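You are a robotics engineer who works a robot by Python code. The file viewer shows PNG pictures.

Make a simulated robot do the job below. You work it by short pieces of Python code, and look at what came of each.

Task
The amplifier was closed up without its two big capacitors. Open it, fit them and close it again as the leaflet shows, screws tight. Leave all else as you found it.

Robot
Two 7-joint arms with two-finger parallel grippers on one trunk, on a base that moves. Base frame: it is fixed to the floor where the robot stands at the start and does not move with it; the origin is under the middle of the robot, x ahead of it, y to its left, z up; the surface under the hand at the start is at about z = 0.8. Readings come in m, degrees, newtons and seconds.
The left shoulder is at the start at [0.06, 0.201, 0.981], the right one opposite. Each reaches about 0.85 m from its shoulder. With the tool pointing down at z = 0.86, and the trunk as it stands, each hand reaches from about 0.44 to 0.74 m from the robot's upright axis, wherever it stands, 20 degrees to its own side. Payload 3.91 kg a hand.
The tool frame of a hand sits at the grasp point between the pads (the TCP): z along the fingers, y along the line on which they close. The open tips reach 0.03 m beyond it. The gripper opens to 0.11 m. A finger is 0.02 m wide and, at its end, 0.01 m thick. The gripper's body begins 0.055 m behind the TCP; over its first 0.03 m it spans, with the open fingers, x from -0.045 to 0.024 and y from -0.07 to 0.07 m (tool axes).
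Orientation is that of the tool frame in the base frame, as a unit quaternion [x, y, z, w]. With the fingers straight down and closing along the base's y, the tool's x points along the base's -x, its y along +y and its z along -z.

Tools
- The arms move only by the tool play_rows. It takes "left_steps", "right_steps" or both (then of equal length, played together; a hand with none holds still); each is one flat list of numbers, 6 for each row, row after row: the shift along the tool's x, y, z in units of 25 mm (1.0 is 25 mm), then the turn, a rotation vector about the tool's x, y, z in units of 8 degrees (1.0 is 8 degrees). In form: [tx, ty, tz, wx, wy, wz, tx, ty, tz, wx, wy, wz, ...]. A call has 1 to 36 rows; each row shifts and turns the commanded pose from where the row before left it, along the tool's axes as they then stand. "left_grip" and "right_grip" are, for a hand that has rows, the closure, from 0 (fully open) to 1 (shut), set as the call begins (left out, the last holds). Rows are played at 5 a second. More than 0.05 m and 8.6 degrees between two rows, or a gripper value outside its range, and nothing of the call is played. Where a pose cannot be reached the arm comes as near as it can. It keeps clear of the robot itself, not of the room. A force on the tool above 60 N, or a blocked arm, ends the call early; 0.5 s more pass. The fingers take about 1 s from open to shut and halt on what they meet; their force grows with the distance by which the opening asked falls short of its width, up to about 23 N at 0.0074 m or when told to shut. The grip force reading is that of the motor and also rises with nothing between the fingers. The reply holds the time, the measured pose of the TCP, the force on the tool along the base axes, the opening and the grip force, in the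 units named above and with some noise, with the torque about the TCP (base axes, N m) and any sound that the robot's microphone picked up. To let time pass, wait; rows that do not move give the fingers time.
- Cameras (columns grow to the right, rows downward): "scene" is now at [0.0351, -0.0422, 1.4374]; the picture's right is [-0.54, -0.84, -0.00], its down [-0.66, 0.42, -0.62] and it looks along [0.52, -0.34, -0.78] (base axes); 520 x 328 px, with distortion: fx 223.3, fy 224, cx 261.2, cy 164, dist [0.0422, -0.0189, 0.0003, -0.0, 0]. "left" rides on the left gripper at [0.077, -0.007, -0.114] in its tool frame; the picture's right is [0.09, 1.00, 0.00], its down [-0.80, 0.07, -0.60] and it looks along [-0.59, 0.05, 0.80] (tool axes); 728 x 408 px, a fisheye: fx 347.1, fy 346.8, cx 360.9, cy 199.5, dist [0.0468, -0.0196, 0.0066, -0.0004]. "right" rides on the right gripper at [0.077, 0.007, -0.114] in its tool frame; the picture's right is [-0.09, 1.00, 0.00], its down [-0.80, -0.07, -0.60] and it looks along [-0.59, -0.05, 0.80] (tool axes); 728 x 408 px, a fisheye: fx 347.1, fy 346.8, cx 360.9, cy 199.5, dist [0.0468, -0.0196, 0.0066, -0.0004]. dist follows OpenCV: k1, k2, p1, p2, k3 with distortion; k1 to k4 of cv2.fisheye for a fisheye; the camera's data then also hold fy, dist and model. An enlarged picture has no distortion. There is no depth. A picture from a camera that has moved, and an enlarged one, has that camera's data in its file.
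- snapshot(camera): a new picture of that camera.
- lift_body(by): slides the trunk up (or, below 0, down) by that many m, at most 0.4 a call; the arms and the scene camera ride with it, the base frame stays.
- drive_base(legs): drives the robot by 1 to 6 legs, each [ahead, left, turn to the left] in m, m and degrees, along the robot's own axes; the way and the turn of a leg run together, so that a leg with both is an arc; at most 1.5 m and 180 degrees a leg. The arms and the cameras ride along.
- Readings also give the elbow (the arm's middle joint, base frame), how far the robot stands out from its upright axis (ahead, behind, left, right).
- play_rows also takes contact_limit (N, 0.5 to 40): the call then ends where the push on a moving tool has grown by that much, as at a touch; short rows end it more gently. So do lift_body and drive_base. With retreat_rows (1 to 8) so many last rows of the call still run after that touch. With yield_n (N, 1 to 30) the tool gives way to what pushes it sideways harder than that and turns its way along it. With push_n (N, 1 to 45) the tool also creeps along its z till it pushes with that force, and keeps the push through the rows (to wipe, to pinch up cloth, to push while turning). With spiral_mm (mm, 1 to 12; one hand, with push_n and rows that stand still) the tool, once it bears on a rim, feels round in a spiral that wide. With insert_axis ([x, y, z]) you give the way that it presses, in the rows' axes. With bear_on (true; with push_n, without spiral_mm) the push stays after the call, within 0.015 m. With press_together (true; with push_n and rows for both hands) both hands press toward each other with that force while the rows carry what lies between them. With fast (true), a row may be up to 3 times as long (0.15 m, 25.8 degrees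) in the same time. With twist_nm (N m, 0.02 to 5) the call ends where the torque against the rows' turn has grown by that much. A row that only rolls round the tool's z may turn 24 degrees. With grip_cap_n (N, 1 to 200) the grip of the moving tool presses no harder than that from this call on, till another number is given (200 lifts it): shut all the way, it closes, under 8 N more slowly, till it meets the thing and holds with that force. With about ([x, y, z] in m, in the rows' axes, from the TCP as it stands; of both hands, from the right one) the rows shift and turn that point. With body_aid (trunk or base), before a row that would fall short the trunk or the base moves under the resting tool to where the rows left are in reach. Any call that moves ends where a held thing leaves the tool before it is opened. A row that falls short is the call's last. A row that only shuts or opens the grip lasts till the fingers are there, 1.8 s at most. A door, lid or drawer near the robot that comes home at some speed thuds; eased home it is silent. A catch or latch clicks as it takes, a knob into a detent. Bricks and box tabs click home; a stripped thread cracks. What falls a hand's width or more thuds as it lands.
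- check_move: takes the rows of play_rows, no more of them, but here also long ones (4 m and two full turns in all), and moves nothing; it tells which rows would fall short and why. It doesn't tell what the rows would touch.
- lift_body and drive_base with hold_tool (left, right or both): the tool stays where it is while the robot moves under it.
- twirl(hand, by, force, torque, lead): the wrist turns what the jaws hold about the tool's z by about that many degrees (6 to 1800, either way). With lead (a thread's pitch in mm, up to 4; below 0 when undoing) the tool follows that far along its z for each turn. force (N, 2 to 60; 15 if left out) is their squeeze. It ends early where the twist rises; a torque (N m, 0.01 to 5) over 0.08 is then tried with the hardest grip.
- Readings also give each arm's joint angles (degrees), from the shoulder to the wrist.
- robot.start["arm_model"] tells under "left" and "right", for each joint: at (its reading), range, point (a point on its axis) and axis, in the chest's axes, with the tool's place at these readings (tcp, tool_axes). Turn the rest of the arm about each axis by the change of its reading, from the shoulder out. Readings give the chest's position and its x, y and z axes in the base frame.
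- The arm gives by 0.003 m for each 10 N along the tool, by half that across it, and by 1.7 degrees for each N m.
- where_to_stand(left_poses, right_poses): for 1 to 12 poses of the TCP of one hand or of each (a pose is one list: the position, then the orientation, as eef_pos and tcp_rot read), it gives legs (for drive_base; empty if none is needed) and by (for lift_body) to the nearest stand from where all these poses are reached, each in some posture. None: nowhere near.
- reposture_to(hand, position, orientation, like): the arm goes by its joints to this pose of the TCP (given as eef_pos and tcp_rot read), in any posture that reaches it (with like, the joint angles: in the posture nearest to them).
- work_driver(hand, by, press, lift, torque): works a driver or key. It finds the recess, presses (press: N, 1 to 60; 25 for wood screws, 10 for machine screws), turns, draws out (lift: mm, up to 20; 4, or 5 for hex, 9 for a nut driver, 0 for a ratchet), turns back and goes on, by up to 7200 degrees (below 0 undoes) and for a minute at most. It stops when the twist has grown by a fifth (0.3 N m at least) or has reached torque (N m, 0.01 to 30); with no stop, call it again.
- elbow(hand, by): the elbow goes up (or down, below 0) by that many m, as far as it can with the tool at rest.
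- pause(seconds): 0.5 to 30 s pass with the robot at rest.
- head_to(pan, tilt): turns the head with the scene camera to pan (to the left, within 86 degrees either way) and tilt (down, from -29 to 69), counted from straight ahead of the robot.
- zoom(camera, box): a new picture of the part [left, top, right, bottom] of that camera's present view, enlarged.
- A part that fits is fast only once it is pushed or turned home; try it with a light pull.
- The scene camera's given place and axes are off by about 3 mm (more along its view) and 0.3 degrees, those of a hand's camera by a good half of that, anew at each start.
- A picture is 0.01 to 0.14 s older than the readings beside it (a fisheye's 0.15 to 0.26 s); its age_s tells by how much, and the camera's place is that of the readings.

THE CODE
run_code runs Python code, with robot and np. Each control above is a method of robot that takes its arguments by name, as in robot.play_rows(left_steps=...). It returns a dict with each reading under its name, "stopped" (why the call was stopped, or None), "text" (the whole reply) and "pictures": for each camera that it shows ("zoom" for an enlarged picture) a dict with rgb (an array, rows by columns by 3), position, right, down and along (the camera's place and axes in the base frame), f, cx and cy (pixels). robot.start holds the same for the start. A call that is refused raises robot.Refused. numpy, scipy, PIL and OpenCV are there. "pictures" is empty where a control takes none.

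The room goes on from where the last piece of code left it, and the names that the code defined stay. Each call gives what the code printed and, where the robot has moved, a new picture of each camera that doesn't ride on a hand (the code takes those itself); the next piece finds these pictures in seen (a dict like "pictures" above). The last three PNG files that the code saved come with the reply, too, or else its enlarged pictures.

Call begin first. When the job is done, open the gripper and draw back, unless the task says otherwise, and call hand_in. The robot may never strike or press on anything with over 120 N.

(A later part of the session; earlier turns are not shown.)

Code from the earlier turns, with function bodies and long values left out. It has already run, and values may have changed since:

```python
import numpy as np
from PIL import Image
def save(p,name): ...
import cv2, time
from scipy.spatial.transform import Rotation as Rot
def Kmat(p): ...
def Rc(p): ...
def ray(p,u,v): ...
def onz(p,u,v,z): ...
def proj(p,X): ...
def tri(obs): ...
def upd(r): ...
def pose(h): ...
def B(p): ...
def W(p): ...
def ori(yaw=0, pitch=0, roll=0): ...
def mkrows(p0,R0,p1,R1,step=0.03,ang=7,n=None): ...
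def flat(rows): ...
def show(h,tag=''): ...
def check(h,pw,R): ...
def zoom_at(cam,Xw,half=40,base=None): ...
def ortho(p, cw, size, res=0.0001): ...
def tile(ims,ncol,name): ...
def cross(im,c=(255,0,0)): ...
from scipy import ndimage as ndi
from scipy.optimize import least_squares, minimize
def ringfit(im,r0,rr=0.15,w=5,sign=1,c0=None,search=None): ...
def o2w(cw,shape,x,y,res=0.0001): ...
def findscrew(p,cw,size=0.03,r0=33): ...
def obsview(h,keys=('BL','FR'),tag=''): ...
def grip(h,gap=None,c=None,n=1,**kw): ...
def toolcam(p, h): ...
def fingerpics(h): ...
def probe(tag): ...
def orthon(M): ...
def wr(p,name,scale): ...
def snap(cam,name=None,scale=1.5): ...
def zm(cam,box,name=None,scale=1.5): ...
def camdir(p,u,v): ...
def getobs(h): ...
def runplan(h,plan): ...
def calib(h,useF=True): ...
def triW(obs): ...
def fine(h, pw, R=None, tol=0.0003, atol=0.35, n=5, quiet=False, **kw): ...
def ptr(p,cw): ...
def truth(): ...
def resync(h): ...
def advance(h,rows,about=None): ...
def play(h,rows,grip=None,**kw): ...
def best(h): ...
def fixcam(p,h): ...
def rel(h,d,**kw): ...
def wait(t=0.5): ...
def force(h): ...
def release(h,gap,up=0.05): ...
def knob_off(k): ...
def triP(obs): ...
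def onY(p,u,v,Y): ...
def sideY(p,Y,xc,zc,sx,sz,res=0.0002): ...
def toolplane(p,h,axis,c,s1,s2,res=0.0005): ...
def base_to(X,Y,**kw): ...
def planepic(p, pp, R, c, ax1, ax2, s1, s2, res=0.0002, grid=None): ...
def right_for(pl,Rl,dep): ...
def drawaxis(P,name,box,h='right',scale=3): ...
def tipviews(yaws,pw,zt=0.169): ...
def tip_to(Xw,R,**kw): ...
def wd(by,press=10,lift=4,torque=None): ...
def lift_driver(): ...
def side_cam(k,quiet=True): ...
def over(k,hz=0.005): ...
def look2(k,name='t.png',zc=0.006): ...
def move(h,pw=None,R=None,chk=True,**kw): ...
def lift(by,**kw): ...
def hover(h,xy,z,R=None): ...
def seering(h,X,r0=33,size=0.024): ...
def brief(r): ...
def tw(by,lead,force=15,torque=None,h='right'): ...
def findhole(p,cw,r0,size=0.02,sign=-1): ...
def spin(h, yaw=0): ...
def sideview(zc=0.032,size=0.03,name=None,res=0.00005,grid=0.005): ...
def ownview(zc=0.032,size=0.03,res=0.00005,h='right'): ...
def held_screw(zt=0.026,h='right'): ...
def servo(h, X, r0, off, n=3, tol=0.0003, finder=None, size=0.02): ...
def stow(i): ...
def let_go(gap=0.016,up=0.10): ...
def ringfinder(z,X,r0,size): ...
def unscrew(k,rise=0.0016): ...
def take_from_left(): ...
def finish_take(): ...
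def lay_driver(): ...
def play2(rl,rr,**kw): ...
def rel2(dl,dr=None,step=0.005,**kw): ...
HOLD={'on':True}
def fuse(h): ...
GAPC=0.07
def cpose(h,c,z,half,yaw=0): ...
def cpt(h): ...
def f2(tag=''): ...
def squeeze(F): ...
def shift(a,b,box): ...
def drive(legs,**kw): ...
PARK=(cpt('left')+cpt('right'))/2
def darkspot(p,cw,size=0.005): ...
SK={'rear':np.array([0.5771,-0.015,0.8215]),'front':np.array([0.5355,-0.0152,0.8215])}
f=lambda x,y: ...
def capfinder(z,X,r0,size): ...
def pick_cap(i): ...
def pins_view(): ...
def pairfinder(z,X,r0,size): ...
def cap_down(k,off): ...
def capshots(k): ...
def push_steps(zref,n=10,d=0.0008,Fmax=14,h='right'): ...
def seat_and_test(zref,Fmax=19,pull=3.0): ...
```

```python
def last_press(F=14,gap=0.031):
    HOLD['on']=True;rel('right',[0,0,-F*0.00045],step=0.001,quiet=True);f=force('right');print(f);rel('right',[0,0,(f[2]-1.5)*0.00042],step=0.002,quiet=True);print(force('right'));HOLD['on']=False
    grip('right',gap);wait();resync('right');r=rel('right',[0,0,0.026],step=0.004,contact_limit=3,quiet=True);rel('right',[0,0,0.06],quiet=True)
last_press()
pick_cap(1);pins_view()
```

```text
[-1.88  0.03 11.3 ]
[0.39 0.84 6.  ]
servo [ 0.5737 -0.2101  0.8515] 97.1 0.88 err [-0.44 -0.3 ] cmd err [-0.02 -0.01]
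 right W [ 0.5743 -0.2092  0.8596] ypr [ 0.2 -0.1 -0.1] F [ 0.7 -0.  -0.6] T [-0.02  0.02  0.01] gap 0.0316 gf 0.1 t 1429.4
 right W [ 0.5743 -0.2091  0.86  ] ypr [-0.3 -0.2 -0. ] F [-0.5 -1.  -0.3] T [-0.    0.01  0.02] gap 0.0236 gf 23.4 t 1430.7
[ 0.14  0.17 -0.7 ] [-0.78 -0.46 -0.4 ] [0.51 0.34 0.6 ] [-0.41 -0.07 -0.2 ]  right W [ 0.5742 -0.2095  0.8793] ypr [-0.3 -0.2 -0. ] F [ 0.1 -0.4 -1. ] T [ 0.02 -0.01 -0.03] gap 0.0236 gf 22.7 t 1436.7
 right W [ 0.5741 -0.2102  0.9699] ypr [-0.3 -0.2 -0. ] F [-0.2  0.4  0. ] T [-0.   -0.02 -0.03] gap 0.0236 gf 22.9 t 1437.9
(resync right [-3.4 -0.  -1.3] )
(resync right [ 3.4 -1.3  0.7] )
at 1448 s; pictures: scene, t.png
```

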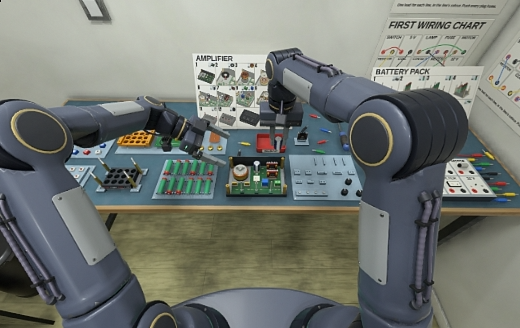

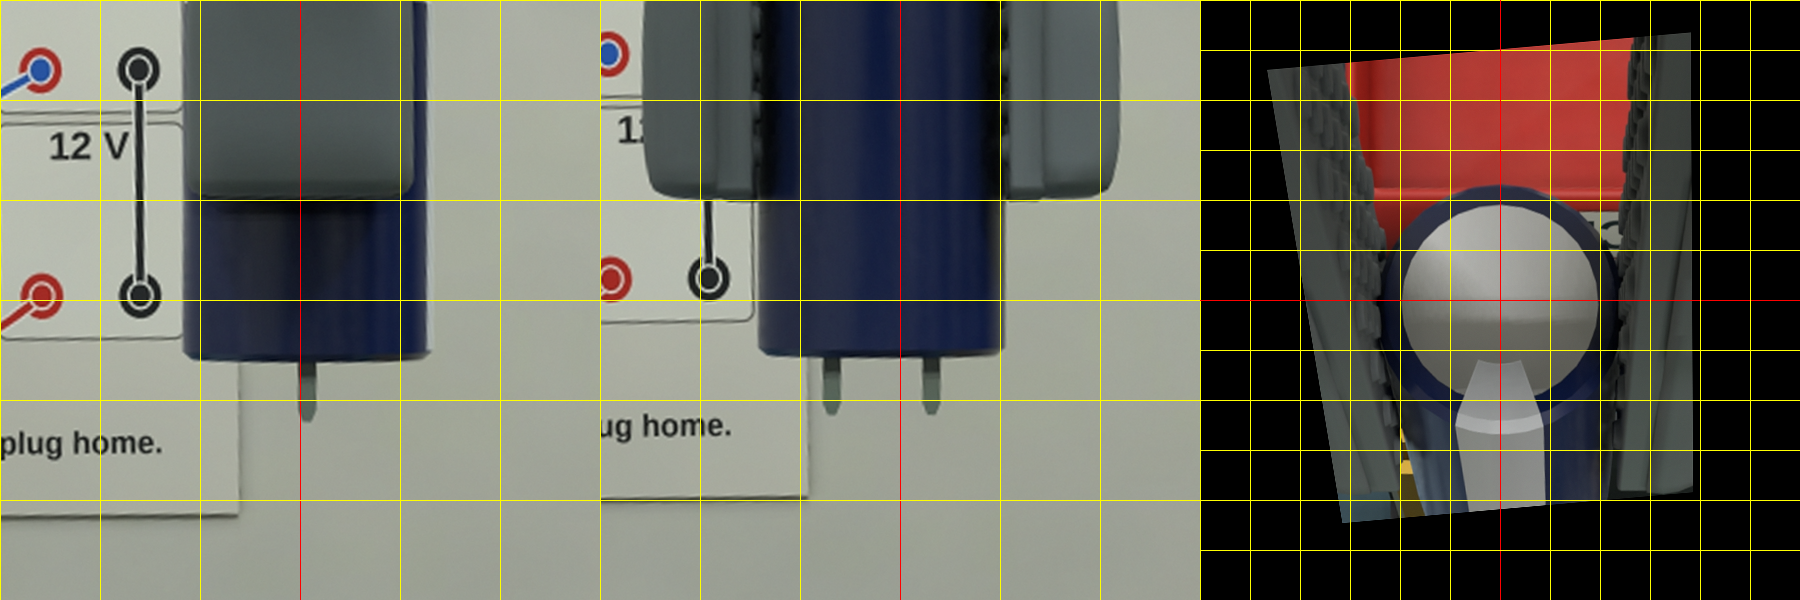

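```python
move('left',[0.525,0.16,0.97],ori(-90,28),quiet=True)
cap_down('front',np.array([0.0008,0,0.0523]))
```

```text
servo [ 0.5352 -0.0152  0.8215] 9.9 1.0 err [ 0.94 -0.86] cmd err [ 0.69 -0.3 ]
servo [ 0.5348 -0.0154  0.8215] 9.9 1.0 err [-0.36 -0.54] cmd err [-0.43 -0.36]
servo [ 0.5346 -0.0154  0.8215] 9.9 1.0 err [-0.36 -0.54] cmd err [-0.42 -0.15]
servo [ 0.5357 -0.0153  0.8215] 9.9 1.0 err [ 0.72 -0.24] cmd err [0.99 0.05]
 right W [ 0.5362 -0.0164  0.8761] ypr [ 0.5 -0.   0.2] F [0.  0.1 0.2] T [-0.02 -0.01  0.01] gap 0.0236 gf 23.5 t 1459.3
STOPPED: stopped in row 8 (right hand): the force on the tool changed by as much as was asked; the commanded pose now lies on the row's line, as far along as the tool got
 right W [ 0.5348 -0.0152  0.8726] ypr [0.4 0.2 0.3] F [-0.5  1.  -0.2] T [ 0.03 -0.01 -0.04] gap 0.0236 gf 23.1 t 1461.4
pin depth mm 1.2 [ 0.84 -0.39 -0.3 ]
at 1462 s; pictures: scene, b.png, a.png
```

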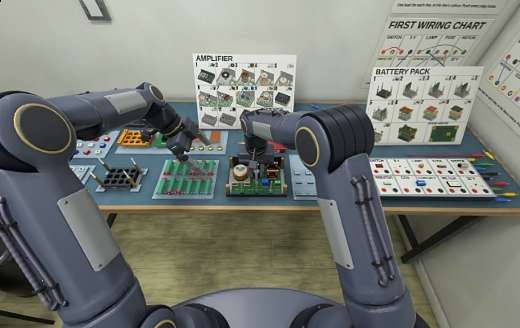

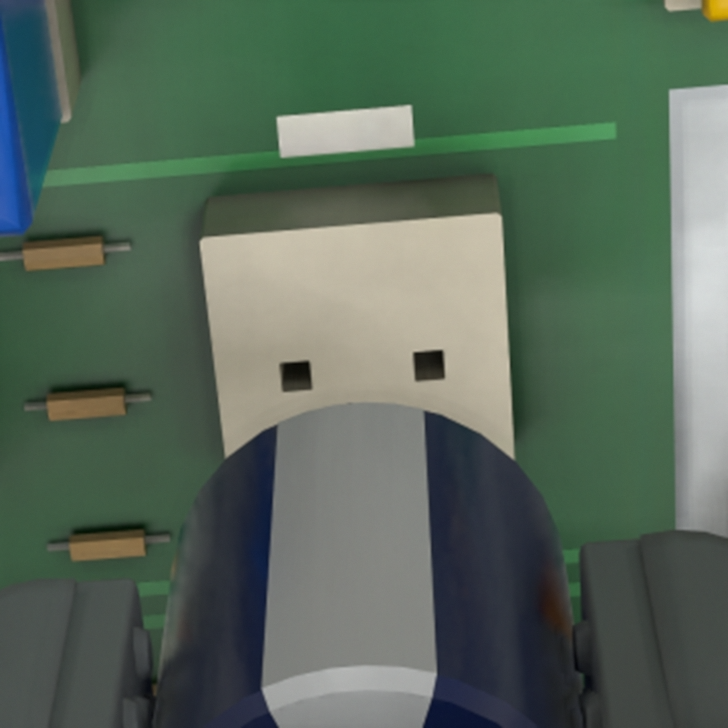

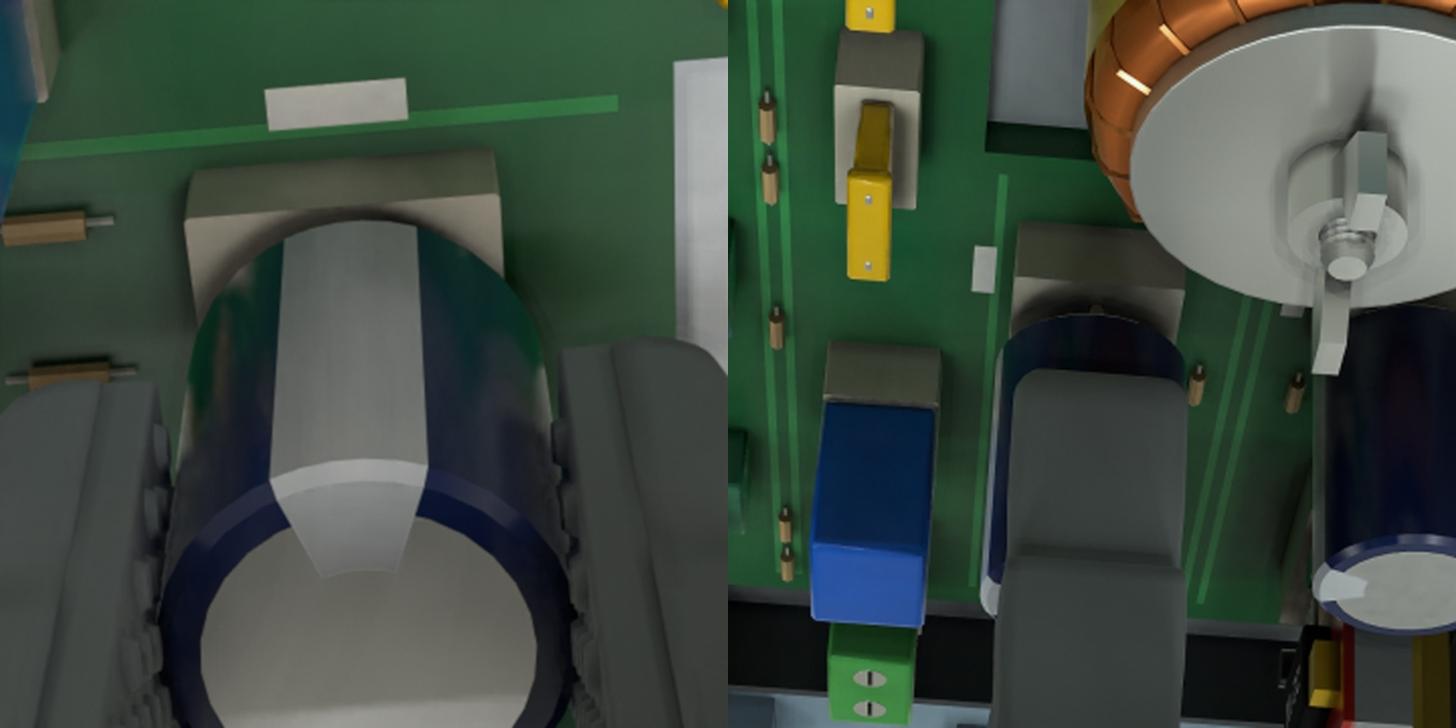

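```python
rel('right',[0,-0.0006,0],quiet=True)
push_steps(SK['front'][2]+0.0523,n=9,Fmax=10);capshots('front')
```

```text
depth 1.1 [-2.78  1.04  2.2 ]
depth 1.6 [-2.75 -0.48  3.4 ]
depth 1.7 [-3.38  0.66  3.6 ]
depth 1.1 [-3.01  0.83  6.2 ]
depth 1.5 [-1.86  0.47  5.3 ]
depth 2.8 [-1.63  0.69  7.5 ]
depth 2.8 [-1.89  0.79  6.9 ]
depth 4.1 [-2.48 -0.58  8.4 ]
depth 4.3 [-1.99  0.52  9.3 ]
at 1471 s; pictures: scene, a.png
```

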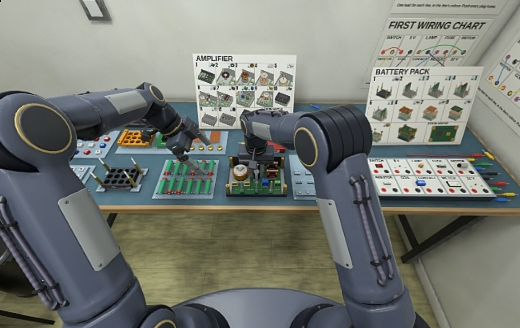

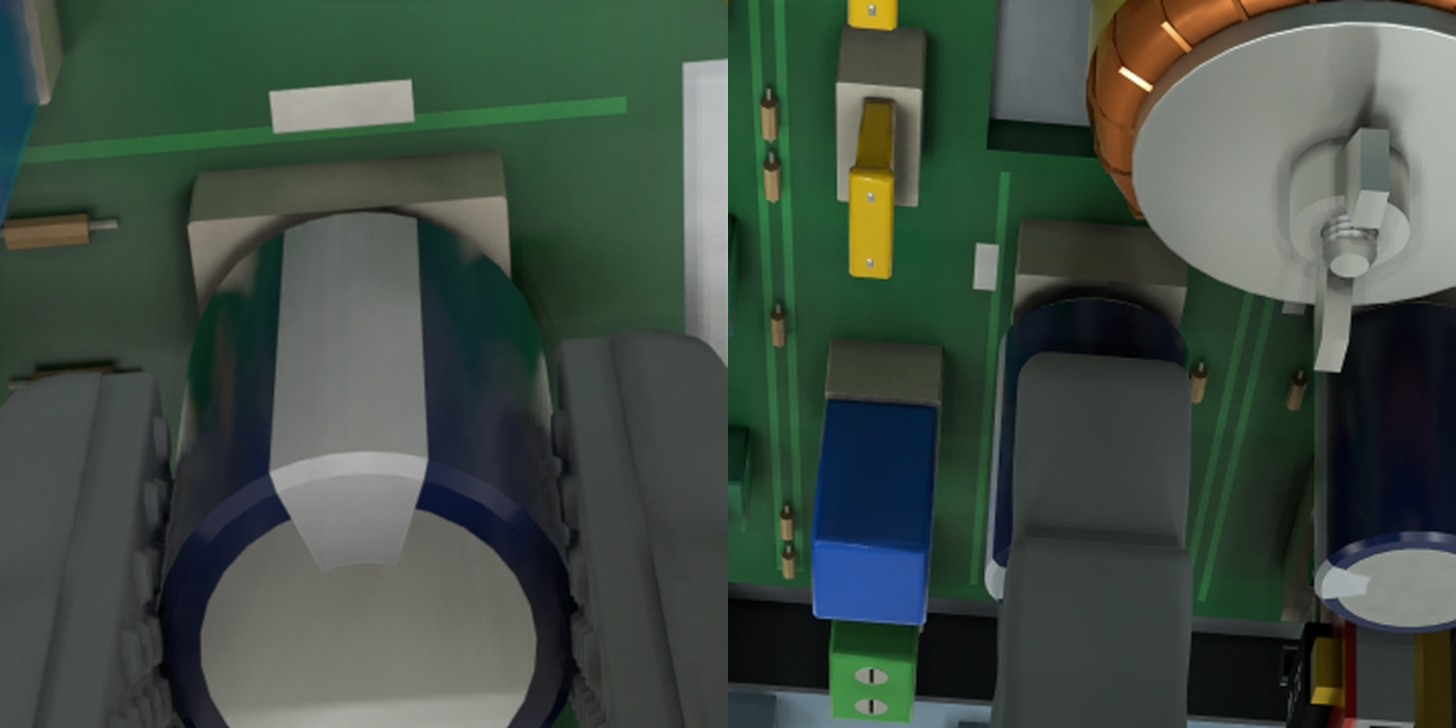

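```python
HOLD['on']=True;rel('right',[-0.0006,0,0],quiet=True)
push_steps(SK['front'][2]+0.0523,n=8,Fmax=17)
seat_and_test(SK['front'][2]+0.0523);capshots('front')
```

```text
depth 4.5 [-2.52 -0.49 12.5 ]
depth 5.2 [-3.1 -0.2 12. ]
depth 5.9 [-2.19 -0.01  9.1 ]
depth 5.9 [-2.32  0.27  9.8 ]
depth 6.4 [-2.17 -0.54 10.8 ]
depth 6.4 [-0.9   1.02 11.7 ]
depth 6.4 [-0.76 -0.02 14.4 ]
depth 7.5 [-1.43  0.01 14.9 ]
depth 7.5 [-2.23 -0.9  17.9 ]
depth 7.5 [-2.63 -0.97 18.5 ]
depth 7.5 [-2.92 -0.34 22.9 ]
pull: depth 7.5 [-1.76 -0.47  2.4 ]
pull: depth 7.5 [0.03 0.67 1.4 ]
pull: depth 7.5 [ 0.11  1.7  -1.  ]
pull: depth 7.5 [ 0.75  1.   -1.3 ]
pull: depth 7.5 [ 0.67  1.18 -3.9 ]
[-0.79  0.52  2.2 ]
at 1487 s; pictures: scene, a.png
```

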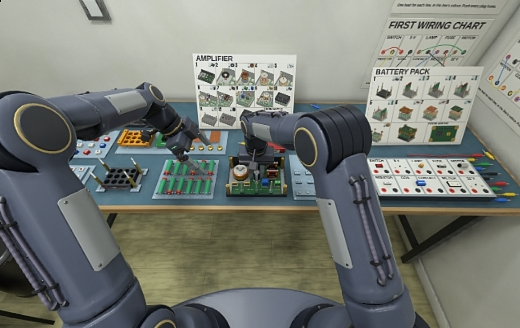

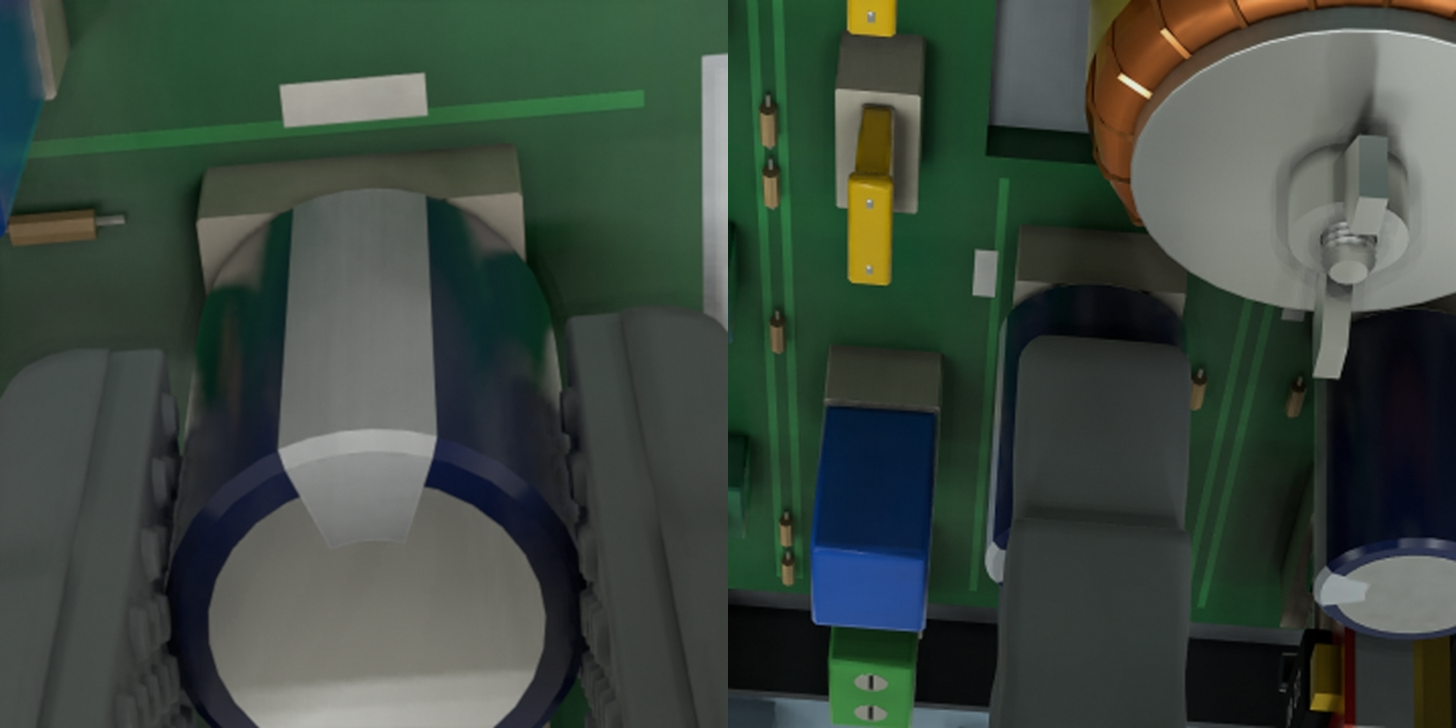

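```python
last_press(12)
move('left',[0.45,0.33,1.05],ori(0),quiet=True)
move('right',[0.53,-0.10,0.93],ori(60,20),grip=0);wait();P=snap('right');z=zoom_at('right',[0.555,-0.015,0.835],60,P);wr(z,'a.png',1.3)
move('right',[0.52,-0.015,0.97],ori(0,10),quiet=True)
move('right',[0.47,0.0,0.91],ori(-15,35));wait();P=snap('right');z=zoom_at('right',[0.545,-0.015,0.835],60,P);wr(z,'b.png',1.3)
move('right',[0.55,-0.015,1.0],ori(0,-14));wait()
I2=snap('right');I2z=zoom_at('right',[0.535,-0.015,0.85],160,I2)
Image.fromarray(ortho(I2z,[0.535,-0.015,0.858],(0.16,0.23),0.00017)).save('t.png')
```

```text
[-3.06 -1.72 12.3 ]
[1.57 0.16 3.3 ]
(resync right [-0.9 -1.8 -2.7] )
 right W [ 0.5309 -0.1     0.9302] ypr [60.1 20.1 -0.4] F [-0.1 -0.2 -0.1] T [0.01 0.05 0.02] gap 0.1098 gf 0.1 t 1500.3
 right W [ 0.4695 -0.0015  0.911 ] ypr [-15.2  34.9   0.2] F [0.2 0.5 0. ] T [0.03 0.01 0.01] gap 0.1098 gf 0.1 t 1504.5
 right W [ 0.5514 -0.0141  1.0006] ypr [  0.5 -14.4   0.4] F [ 0.4  0.2 -1.1] T [ 0.02 -0.    0.  ] gap 0.1098 gf 0.0 t 1507.0
at 1507 s; pictures: scene, a.png, b.png, t.png
```

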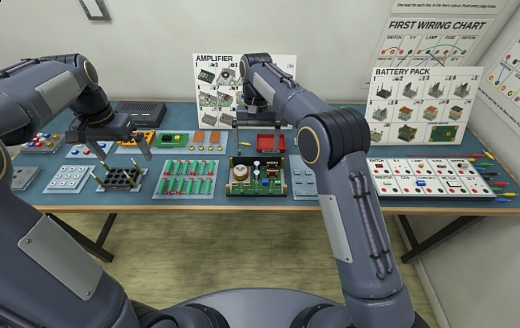

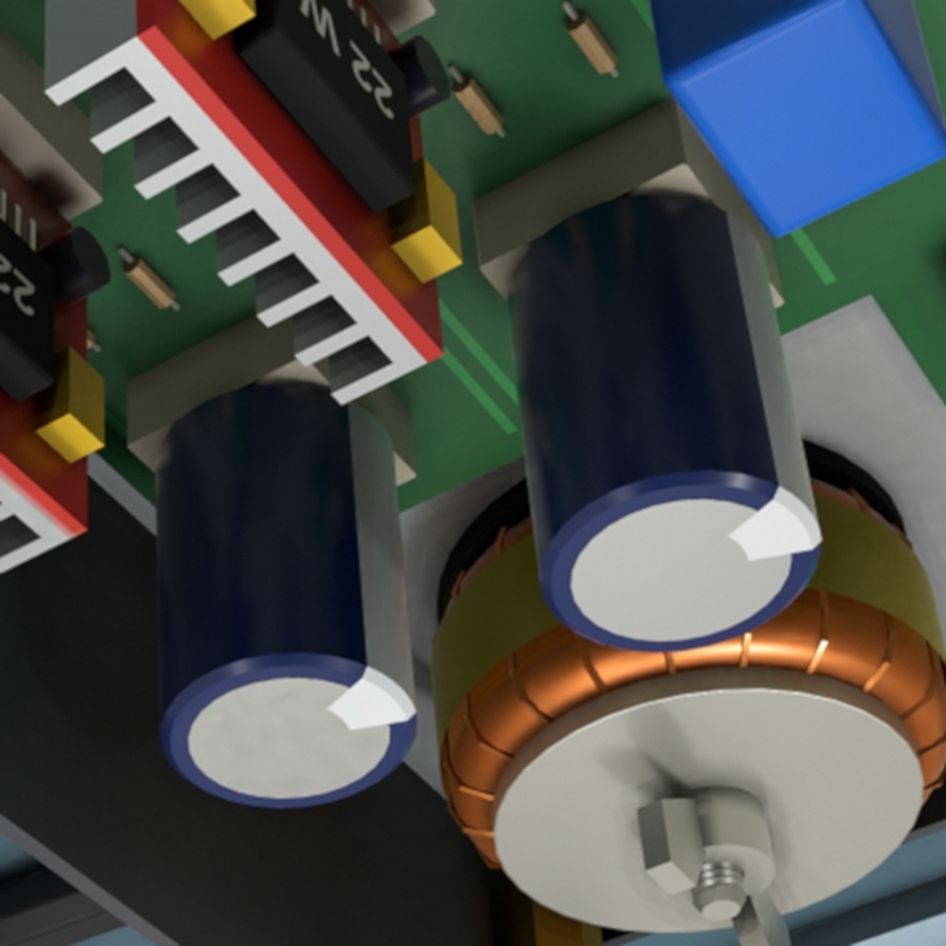

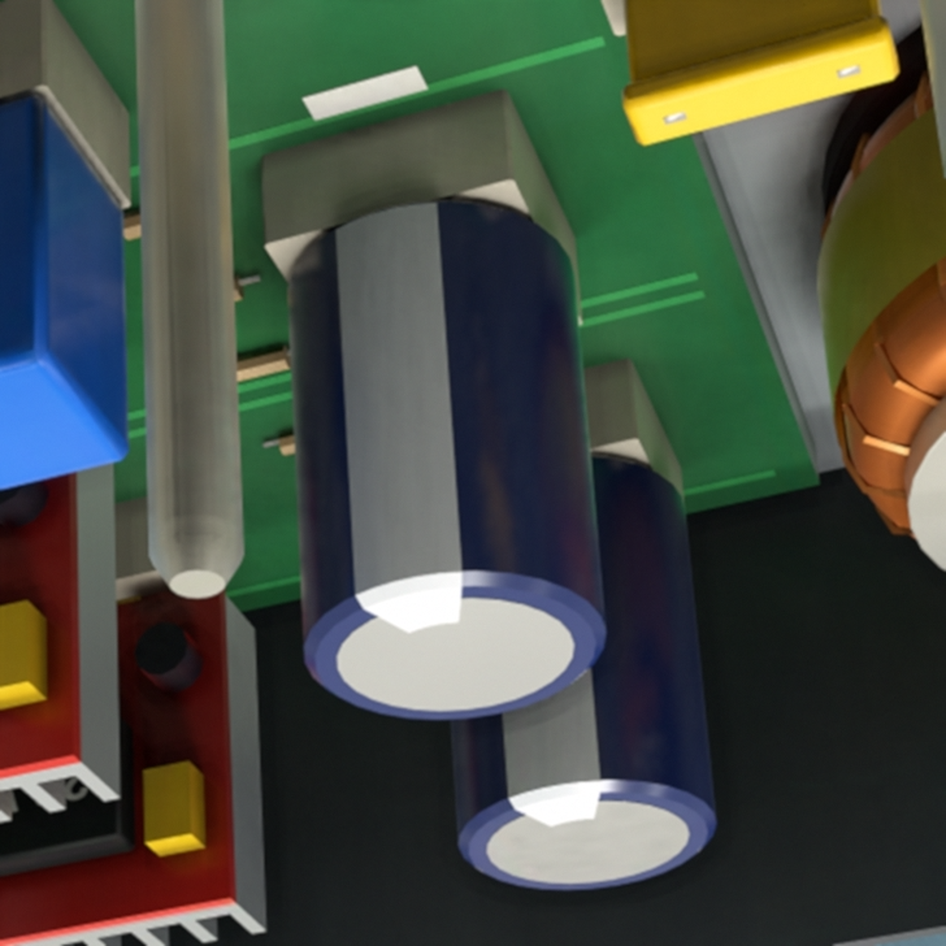

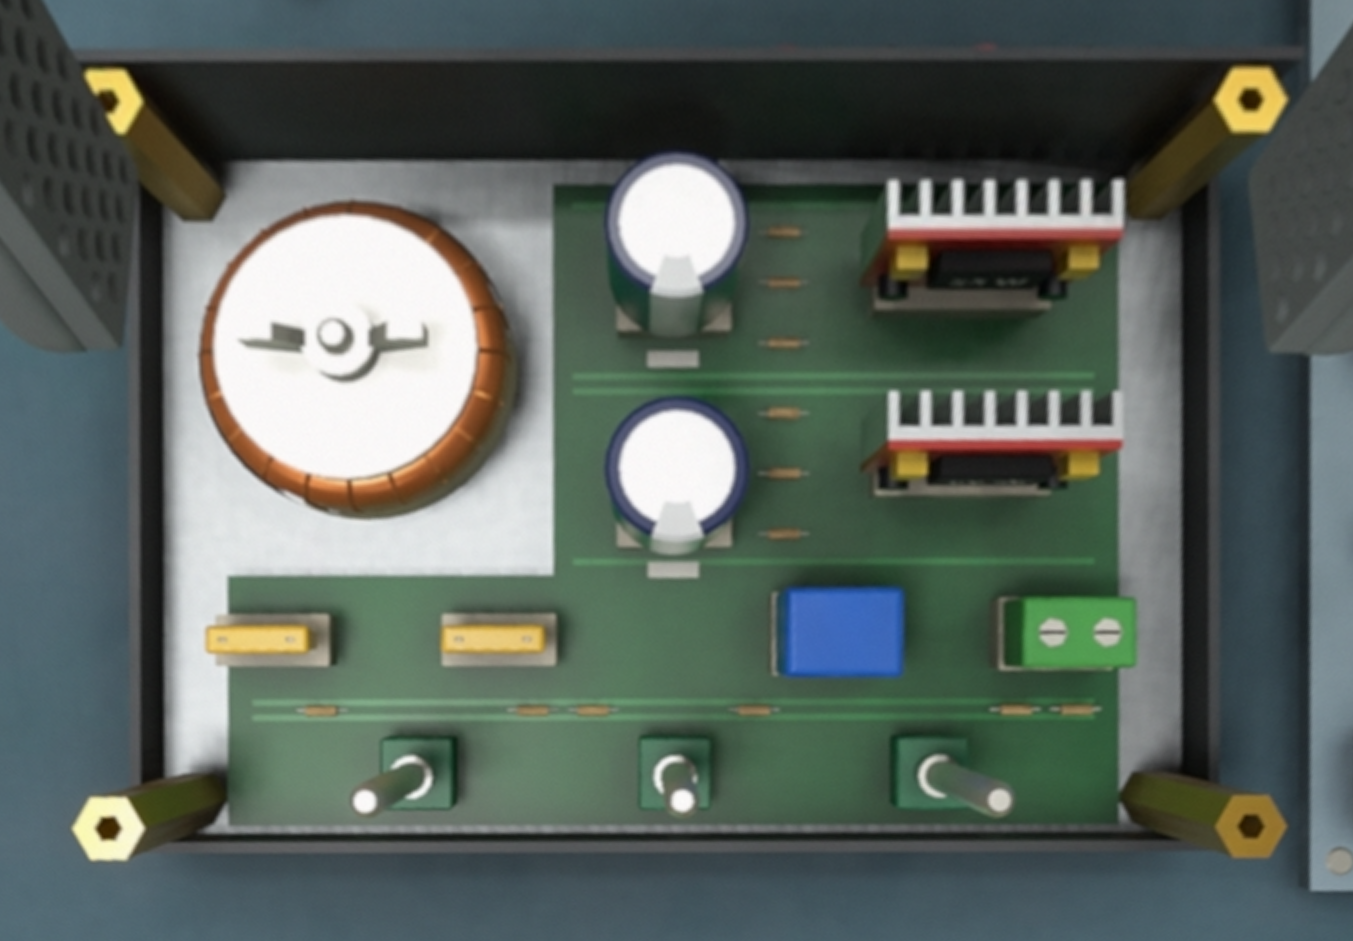

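```python
for h in('right','left'): move(h,*cpose(h,[0.52,-0.035],0.98,0.14),grip=1-GAPC/0.11,quiet=True)
base_to(0.10,0.50);base_to(0.18,0.54)
for h in('right','left'): move(h,*cpose(h,PARK,0.92,0.125),quiet=True)
for h in('right','left'): move(h,*cpose(h,PARK,0.87,0.114),quiet=True)
def cover_holes(c,ztop,yaw=0,keys=None):
    Q=Rot.from_euler('z',yaw,degrees=True);out={};ims=[];wait()
    for h,ks in(('left',{'FL':(-0.061,0.096,33),'B':(-0.055,0.05,40)}),('right',{'V':(-0.055,-0.05,40),'FR':(-0.061,-0.096,33)})):
        P=snap(h)
        for k,(a,b,r0) in ks.items():
            if keys and k not in keys: continue
            X=np.array([c[0],c[1],ztop])+Q.apply([a,b,0]);z=zoom_at(h,X,35,P);Xf,rr,s,im=findhole(z,X,r0,0.02,sign=-1);ims.append(cv2.resize(im,None,fx=1.5,fy=1.5));out[k]=Xf-Q.apply([a,b,0]);print(k,'centre',out[k],round(rr,1),round(s,2))
    tile(ims,4,'t.png');return out
o=cover_holes([PARK[0]+0.0115,PARK[1]],PARK[2]+0.0191);snap('right','r.png');
```

```text
base W [0.1049 0.4977] hd 0.3 out [0.535, 0.287, 0.323, 0.35]
base W [0.179  0.5391] hd -0.5 out [0.535, 0.287, 0.323, 0.35]
FL centre [0.8972 0.5361 0.8408] 31.4 0.93
B centre [0.8971 0.5361 0.8408] 38.4 0.94
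V centre [0.8972 0.5378 0.8408] 38.7 0.89
FR centre [0.8968 0.5376 0.8408] 31.6 0.92
at 1523 s; pictures: scene, t.png, r.png
```

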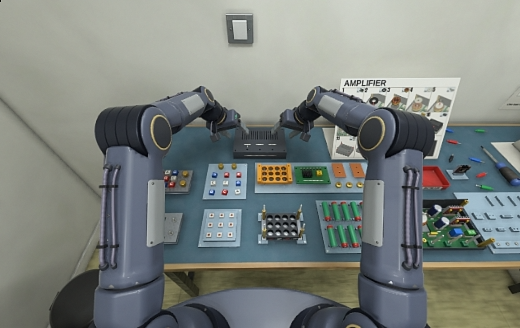

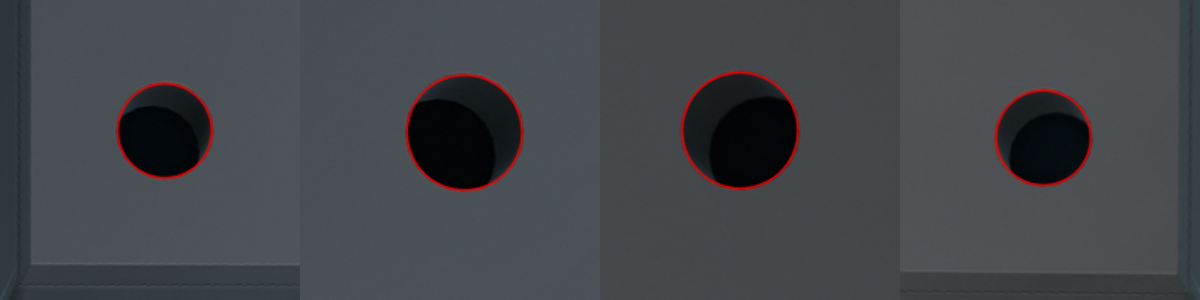

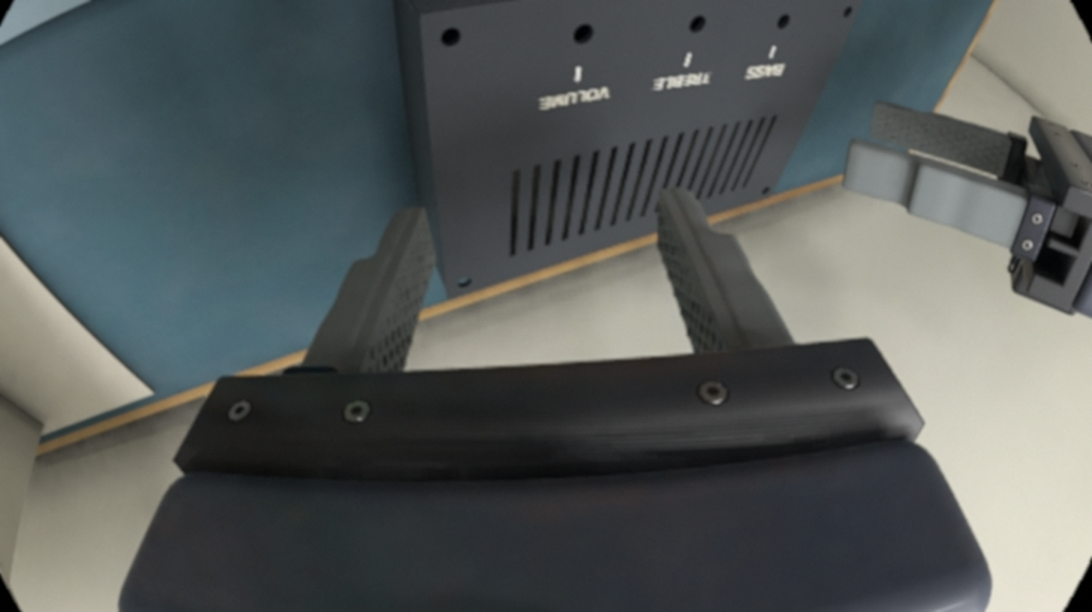

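```python
for h in('right','left'): r=move(h,*cpose(h,PARK,0.8225,0.112),step=0.005,contact_limit=3);assert not r['stopped']
HOLD['on']=True
rel2([0,-0.006,0],[0,0.006,0],step=0.002);f2();squeeze(13.5)
for i in range(3): r=rel2([0,0,0.003]);fl,fr=f2('up')
assert fl[2]+fr[2]<-1.5
A0=zm('right',[250,0,480,200])
for i in range(2): r=rel2([0,0,0.05],step=0.005);f2('up')
A2=zm('right',[250,0,480,200]);print(shift(A0,A2,(300,300,600,500)));wr(A2,'a.png',1);zm('scene',[190,90,340,185],'b.png');
```

```text
right W [0.8683 0.4425 0.8645] ypr [ 0.1 20.  24.9] F [ 0.4 -0.1 -0.3] T [ 0.03 -0.02  0.01] gap 0.0696 gf 0.1 t 1525.9
 left W [0.8711 0.63   0.8644] ypr [  0.1  20.3 -24.7] F [ 0.3 -0.3 -0.6] T [0.05 0.01 0.02] gap 0.0699 gf 0.1 t 1528.4
 L [0.8852 0.6421 0.8235] [0.5 1.2 0.1] R [0.8843 0.4305 0.8236] [ 0.1 -1.3  0.4] span 0.2117 gaps 0.0699 0.0696
0 L [0.8841 0.6429 0.8249] [-0.1  0.2  0.6] R [0.8851 0.4326 0.825 ] [-0.2  0.4 -0.6] span 0.2103 gaps 0.0699 0.0696
1 L [0.8841 0.6407 0.8248] [-0.5  1.5 -0.6] R [0.885  0.4331 0.825 ] [-1.2 -3.8 -0.6] span 0.2076 gaps 0.0706 0.0702
2 L [0.884  0.641  0.8249] [-0.9  3.7 -0.8] R [0.8863 0.4328 0.8257] [ 0.6 -5.1  0.1] span 0.2082 gaps 0.0705 0.0706
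3 L [0.8841 0.6408 0.8249] [-1.2  4.1  0.3] R [0.8862 0.433  0.8257] [ 1.5 -5.6 -0.5] span 0.2078 gaps 0.0707 0.0705
4 L [0.884  0.6406 0.8249] [ 0.5  4.9 -0.2] R [0.8861 0.4331 0.8257] [ 0.2 -6.4  0.5] span 0.2076 gaps 0.0711 0.071
5 L [0.884  0.6407 0.825 ] [-0.9  5.3  0.8] R [0.8843 0.4325 0.8267] [ 0.4 -8.2  0.2] span 0.2082 gaps 0.0711 0.0713
6 L [0.8842 0.6413 0.8244] [-1.2  8.   1. ] R [0.8843 0.4326 0.8267] [ 0.8 -8.2 -0.4] span 0.2086 gaps 0.0714 0.0714
7 L [0.8842 0.6412 0.8244] [-2.2  8.5  1.8] R [0.8842 0.4327 0.8267] [  1.  -10.3   0.2] span 0.2085 gaps 0.0715 0.0713
8 L [0.8842 0.641  0.8245] [-1.2 10.   0.4] R [0.885  0.4336 0.8258] [  0.8 -11.5   0.8] span 0.2074 gaps 0.0719 0.0721
9 L [0.8842 0.6409 0.8245] [-1.5 12.   0.3] R [0.885  0.4337 0.8258] [  0.5 -13.    0.1] span 0.2072 gaps 0.0722 0.0721
10 L [0.8847 0.64   0.8243] [-1.4 14.1  1.4] R [0.8847 0.4336 0.8254] [  0.  -14.4   1.1] span 0.2064 gaps 0.0723 0.0721
up L [0.8838 0.6404 0.8255] [ 0.3 12.7 -1.1] R [0.8845 0.4331 0.8288] [ -0.1 -13.6  -1.1] span 0.2073 gaps 0.073 0.0726
up L [0.8847 0.6402 0.8284] [-0.7 13.9 -1.7] R [0.8857 0.4339 0.832 ] [  0.6 -13.9  -0.8] span 0.2064 gaps 0.0728 0.0726
up L [0.8849 0.6413 0.8314] [-0.2 13.5 -2.2] R [0.8837 0.4348 0.8346] [  0.1 -13.7  -1.3] span 0.2065 gaps 0.073 0.0726
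up L [0.8863 0.6394 0.8827] [-0.6 13.2 -2.6] R [0.8839 0.4331 0.8843] [  1.  -13.7  -1.2] span 0.2063 gaps 0.0727 0.0726
up L [0.8834 0.6412 0.933 ] [-0.7 13.9 -2. ] R [0.883  0.4347 0.9354] [  1.1 -15.   -0.8] span 0.2065 gaps 0.073 0.0727
[0.24 1.62]
at 1549 s; pictures: scene, a.png, b.png
```

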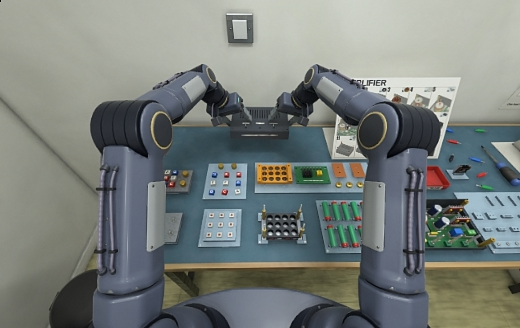

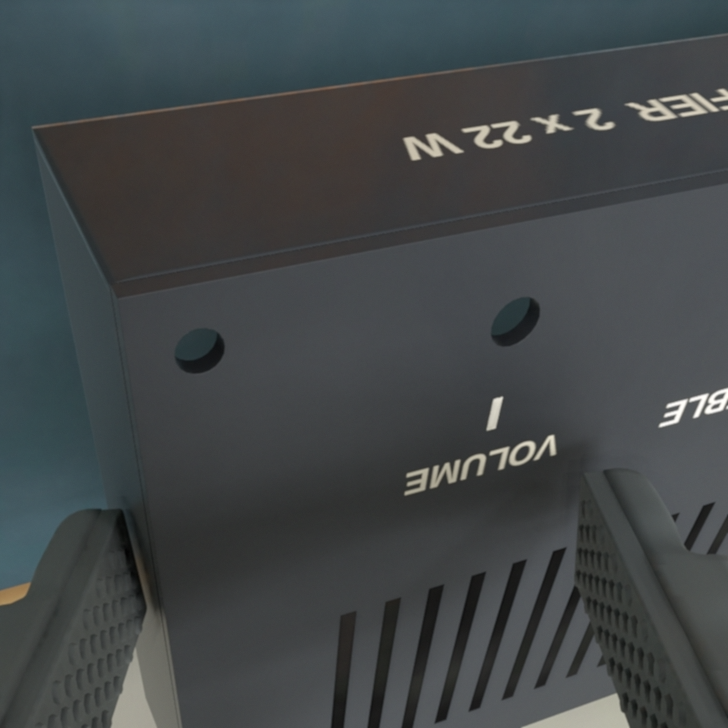

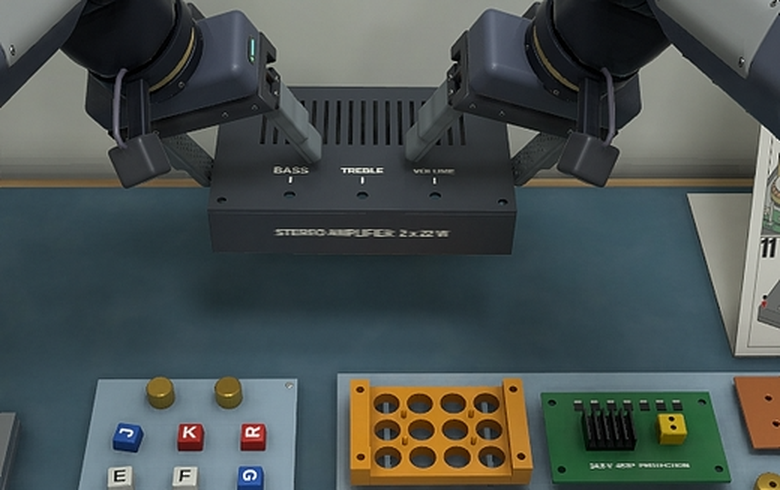

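```python
for i in range(4):
    r=rel2([-0.046,0,0.011],step=0.005);fl,fr=f2();assert not r['stopped'] and fl[1]>9
base_to(0.10,0.48);f2()
base_to(0.01,0.03);f2()
base_to(0.0,-0.012);f2()
A2=zm('right',[250,0,480,200]);print(shift(A0,A2,(300,300,600,500)))
snap('right','r.png');snap('left','l.png');zm('scene',[205,120,320,215],'a.png');
```

```text
L [0.8386 0.6407 0.944 ] [-0.2 14.1 -2.3] R [0.8384 0.4345 0.9467] [ -0.5 -13.3  -1.3] span 0.2062 gaps 0.0729 0.0726
 L [0.7916 0.639  0.9558] [-0.1 13.3 -2.3] R [0.7918 0.4333 0.9586] [ -0.  -13.   -1.1] span 0.2057 gaps 0.0727 0.0723
 L [0.7458 0.6402 0.9681] [ 0.4 13.8 -1.2] R [0.7463 0.4333 0.9701] [ -0.4 -13.   -1.3] span 0.207 gaps 0.0728 0.0723
 L [0.7014 0.6394 0.9781] [-0.8 13.6 -2.2] R [0.701  0.4334 0.9802] [ -0.5 -14.2  -0.7] span 0.206 gaps 0.073 0.0724
base W [0.0989 0.4803] hd 0.1 out [0.535, 0.287, 0.305, 0.329]
 L [0.6201 0.5859 0.9801] [ 0.2 13.8 -1.4] R [0.6235 0.3791 0.9808] [ -0.1 -14.4  -1. ] span 0.2067 gaps 0.0731 0.0727
base W [0.0081 0.0296] hd 0.3 out [0.535, 0.287, 0.304, 0.329]
 L [0.5329 0.1375 0.9791] [-0.6 14.4 -1.5] R [ 0.5333 -0.0676  0.981 ] [  0.1 -15.3  -1.4] span 0.2051 gaps 0.0731 0.0727
base W [ 0.0014 -0.009 ] hd -0.2 out [0.536, 0.287, 0.305, 0.328]
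 L [0.5233 0.0926 0.9787] [-0.3 14.2 -1. ] R [ 0.5258 -0.1138  0.9803] [  0.2 -14.4  -0.9] span 0.2063 gaps 0.0731 0.0727
[-0.37  1.53]
at 1585 s; pictures: scene, r.png, l.png, a.png
```

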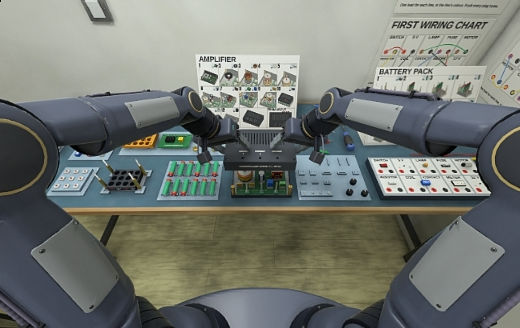

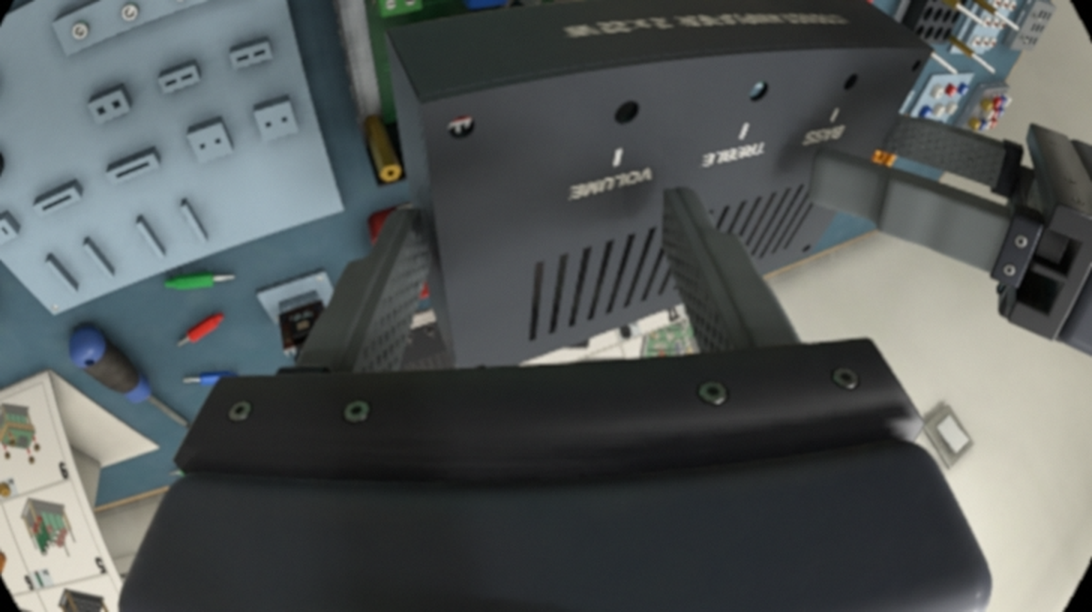

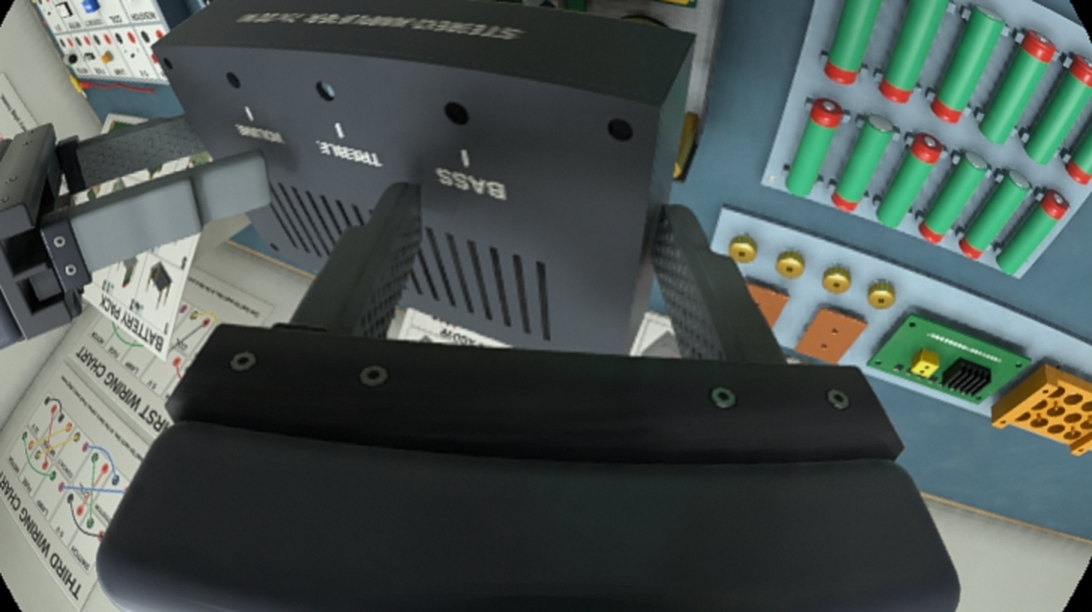

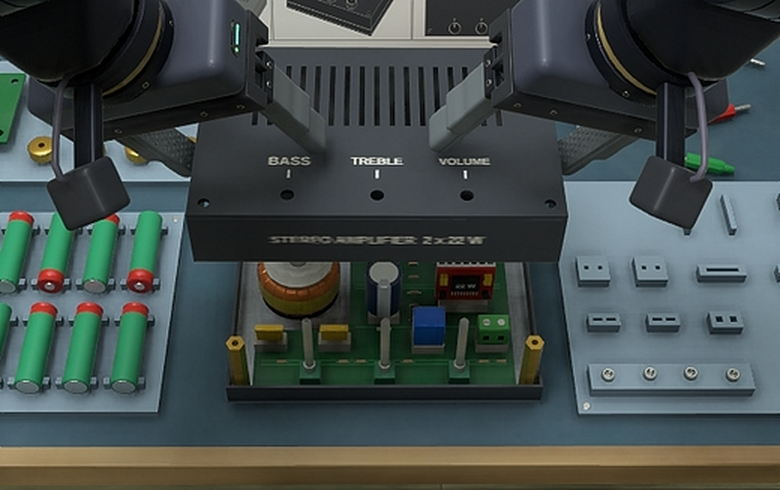

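```python
HOLES={'FL':(-0.061,0.096,32),'B':(-0.055,0.05,39),'T':(-0.055,0,39),'V':(-0.055,-0.05,39),'FR':(-0.061,-0.096,32),'BL':(0.061,0.096,32),'BR':(0.061,-0.096,32)}
def findcoverhole(z,X,r0,size=0.02):
    im=ortho(z,X,size).astype(np.float32);bl=cv2.GaussianBlur(im,(0,0),1.5);col=np.median(bl.reshape(-1,3),0)
    D=np.clip(np.linalg.norm(bl-col,axis=2),0,16);th=np.linspace(0,2*np.pi,72,endpoint=False);cs,sn=np.cos(th),np.sin(th)
    def S(x,y,r):
        f=lambda q:ndi.map_coordinates(bl.mean(2),[y+q*sn,x+q*cs],order=1,mode='nearest');g=lambda q:ndi.map_coordinates(D,[y+q*sn,x+q*cs],order=1,mode='nearest')
        return np.mean(np.tanh(np.abs(f(r-2)-f(r+2))/12))*0.5+np.mean(g(r-4)-g(r+4))/32
    c=im.shape[0]/2;bs=max((S(x,y,r0),x,y) for x in np.arange(c-54,c+54,3) for y in np.arange(c-54,c+54,3))
    x0=np.array([bs[1],bs[2],r0]);o=minimize(lambda q:-S(*q),x0,method='Nelder-Mead',options=dict(initial_simplex=x0+np.r_[np.zeros((1,3)),np.eye(3)*2],xatol=0.05))
    x,y,r=o.x;im=im.astype(np.uint8);cv2.circle(im,(int(x*16),int(y*16)),int(abs(r)*16),(255,0,0),1,cv2.LINE_AA,4)
    return o2w(X,im.shape,x,y),r,-o.fun,im
def cover_pose(q0,name='t.png',use={'left':('FL','B','T','V','BR'),'right':('FR','V','T','B','BL')}):
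    # q: centre of the top (x,y,z) and rotation vector in degrees (W)
    wait();q0=np.array(q0,float);obs=[];ims=[]
    pt=lambda q,k:q[:3]+Rot.from_rotvec(q[3:],degrees=True).apply([*HOLES[k][:2],0])
    for h,ks in use.items():
        P=snap(h)
        for k in ks:
            X=pt(q0,k);z=zoom_at(h,X,30,P);Xf,rr,s,im=findcoverhole(z,X,HOLES[k][2]);ims.append(im)
            if s>0.45 and abs(rr-HOLES[k][2])<3.5: o=W(z['position']);d=Xf-o;obs.append((h,k,o,d/np.linalg.norm(d)))
    def res(q):
        e=[]
        for h,k,o,d in obs:
            v=pt(q,k)-o;e+=list((v-d*(v@d))*1000)
        return np.r_[e,(q[3:5]-q0[3:5])*0.05]
    o=least_squares(res,q0,x_scale=[1e-3]*3+[0.3]*3,loss='soft_l1',f_scale=0.5);tile(ims,5,name)
    print('cover',o.x,'n',len(obs),'res',np.round(np.linalg.norm(o.fun[:-2].reshape(-1,3),axis=1),1));return o.x
rel2([0,-0.0046,-0.055],step=0.005);f2()
c=(cpt('left')+cpt('right'))/2;q=cover_pose([c[0]+0.0115,c[1],c[2]+0.016,0,0,0.3]);q=cover_pose(q)
snap('right','r.png');
```

```text
L [0.5234 0.0885 0.9228] [-0.1 13.6 -1.4] R [ 0.5246 -0.1188  0.9257] [  0.4 -13.   -1.1] span 0.2073 gaps 0.073 0.0725
cover [ 0.5367 -0.0151  0.9397 -0.17    0.3701 -0.0062] n 10 res [0.4 0.1 0.1 0.3 0.4 0.3 0.2 0.1 0.2 0.4]
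cover [ 0.5367 -0.0151  0.9397 -0.1582  0.3662  0.0009] n 10 res [0.4 0.1 0.1 0.3 0.4 0.4 0.2 0.1 0.2 0.4]
at 1589 s; pictures: scene, t.png, r.png
```

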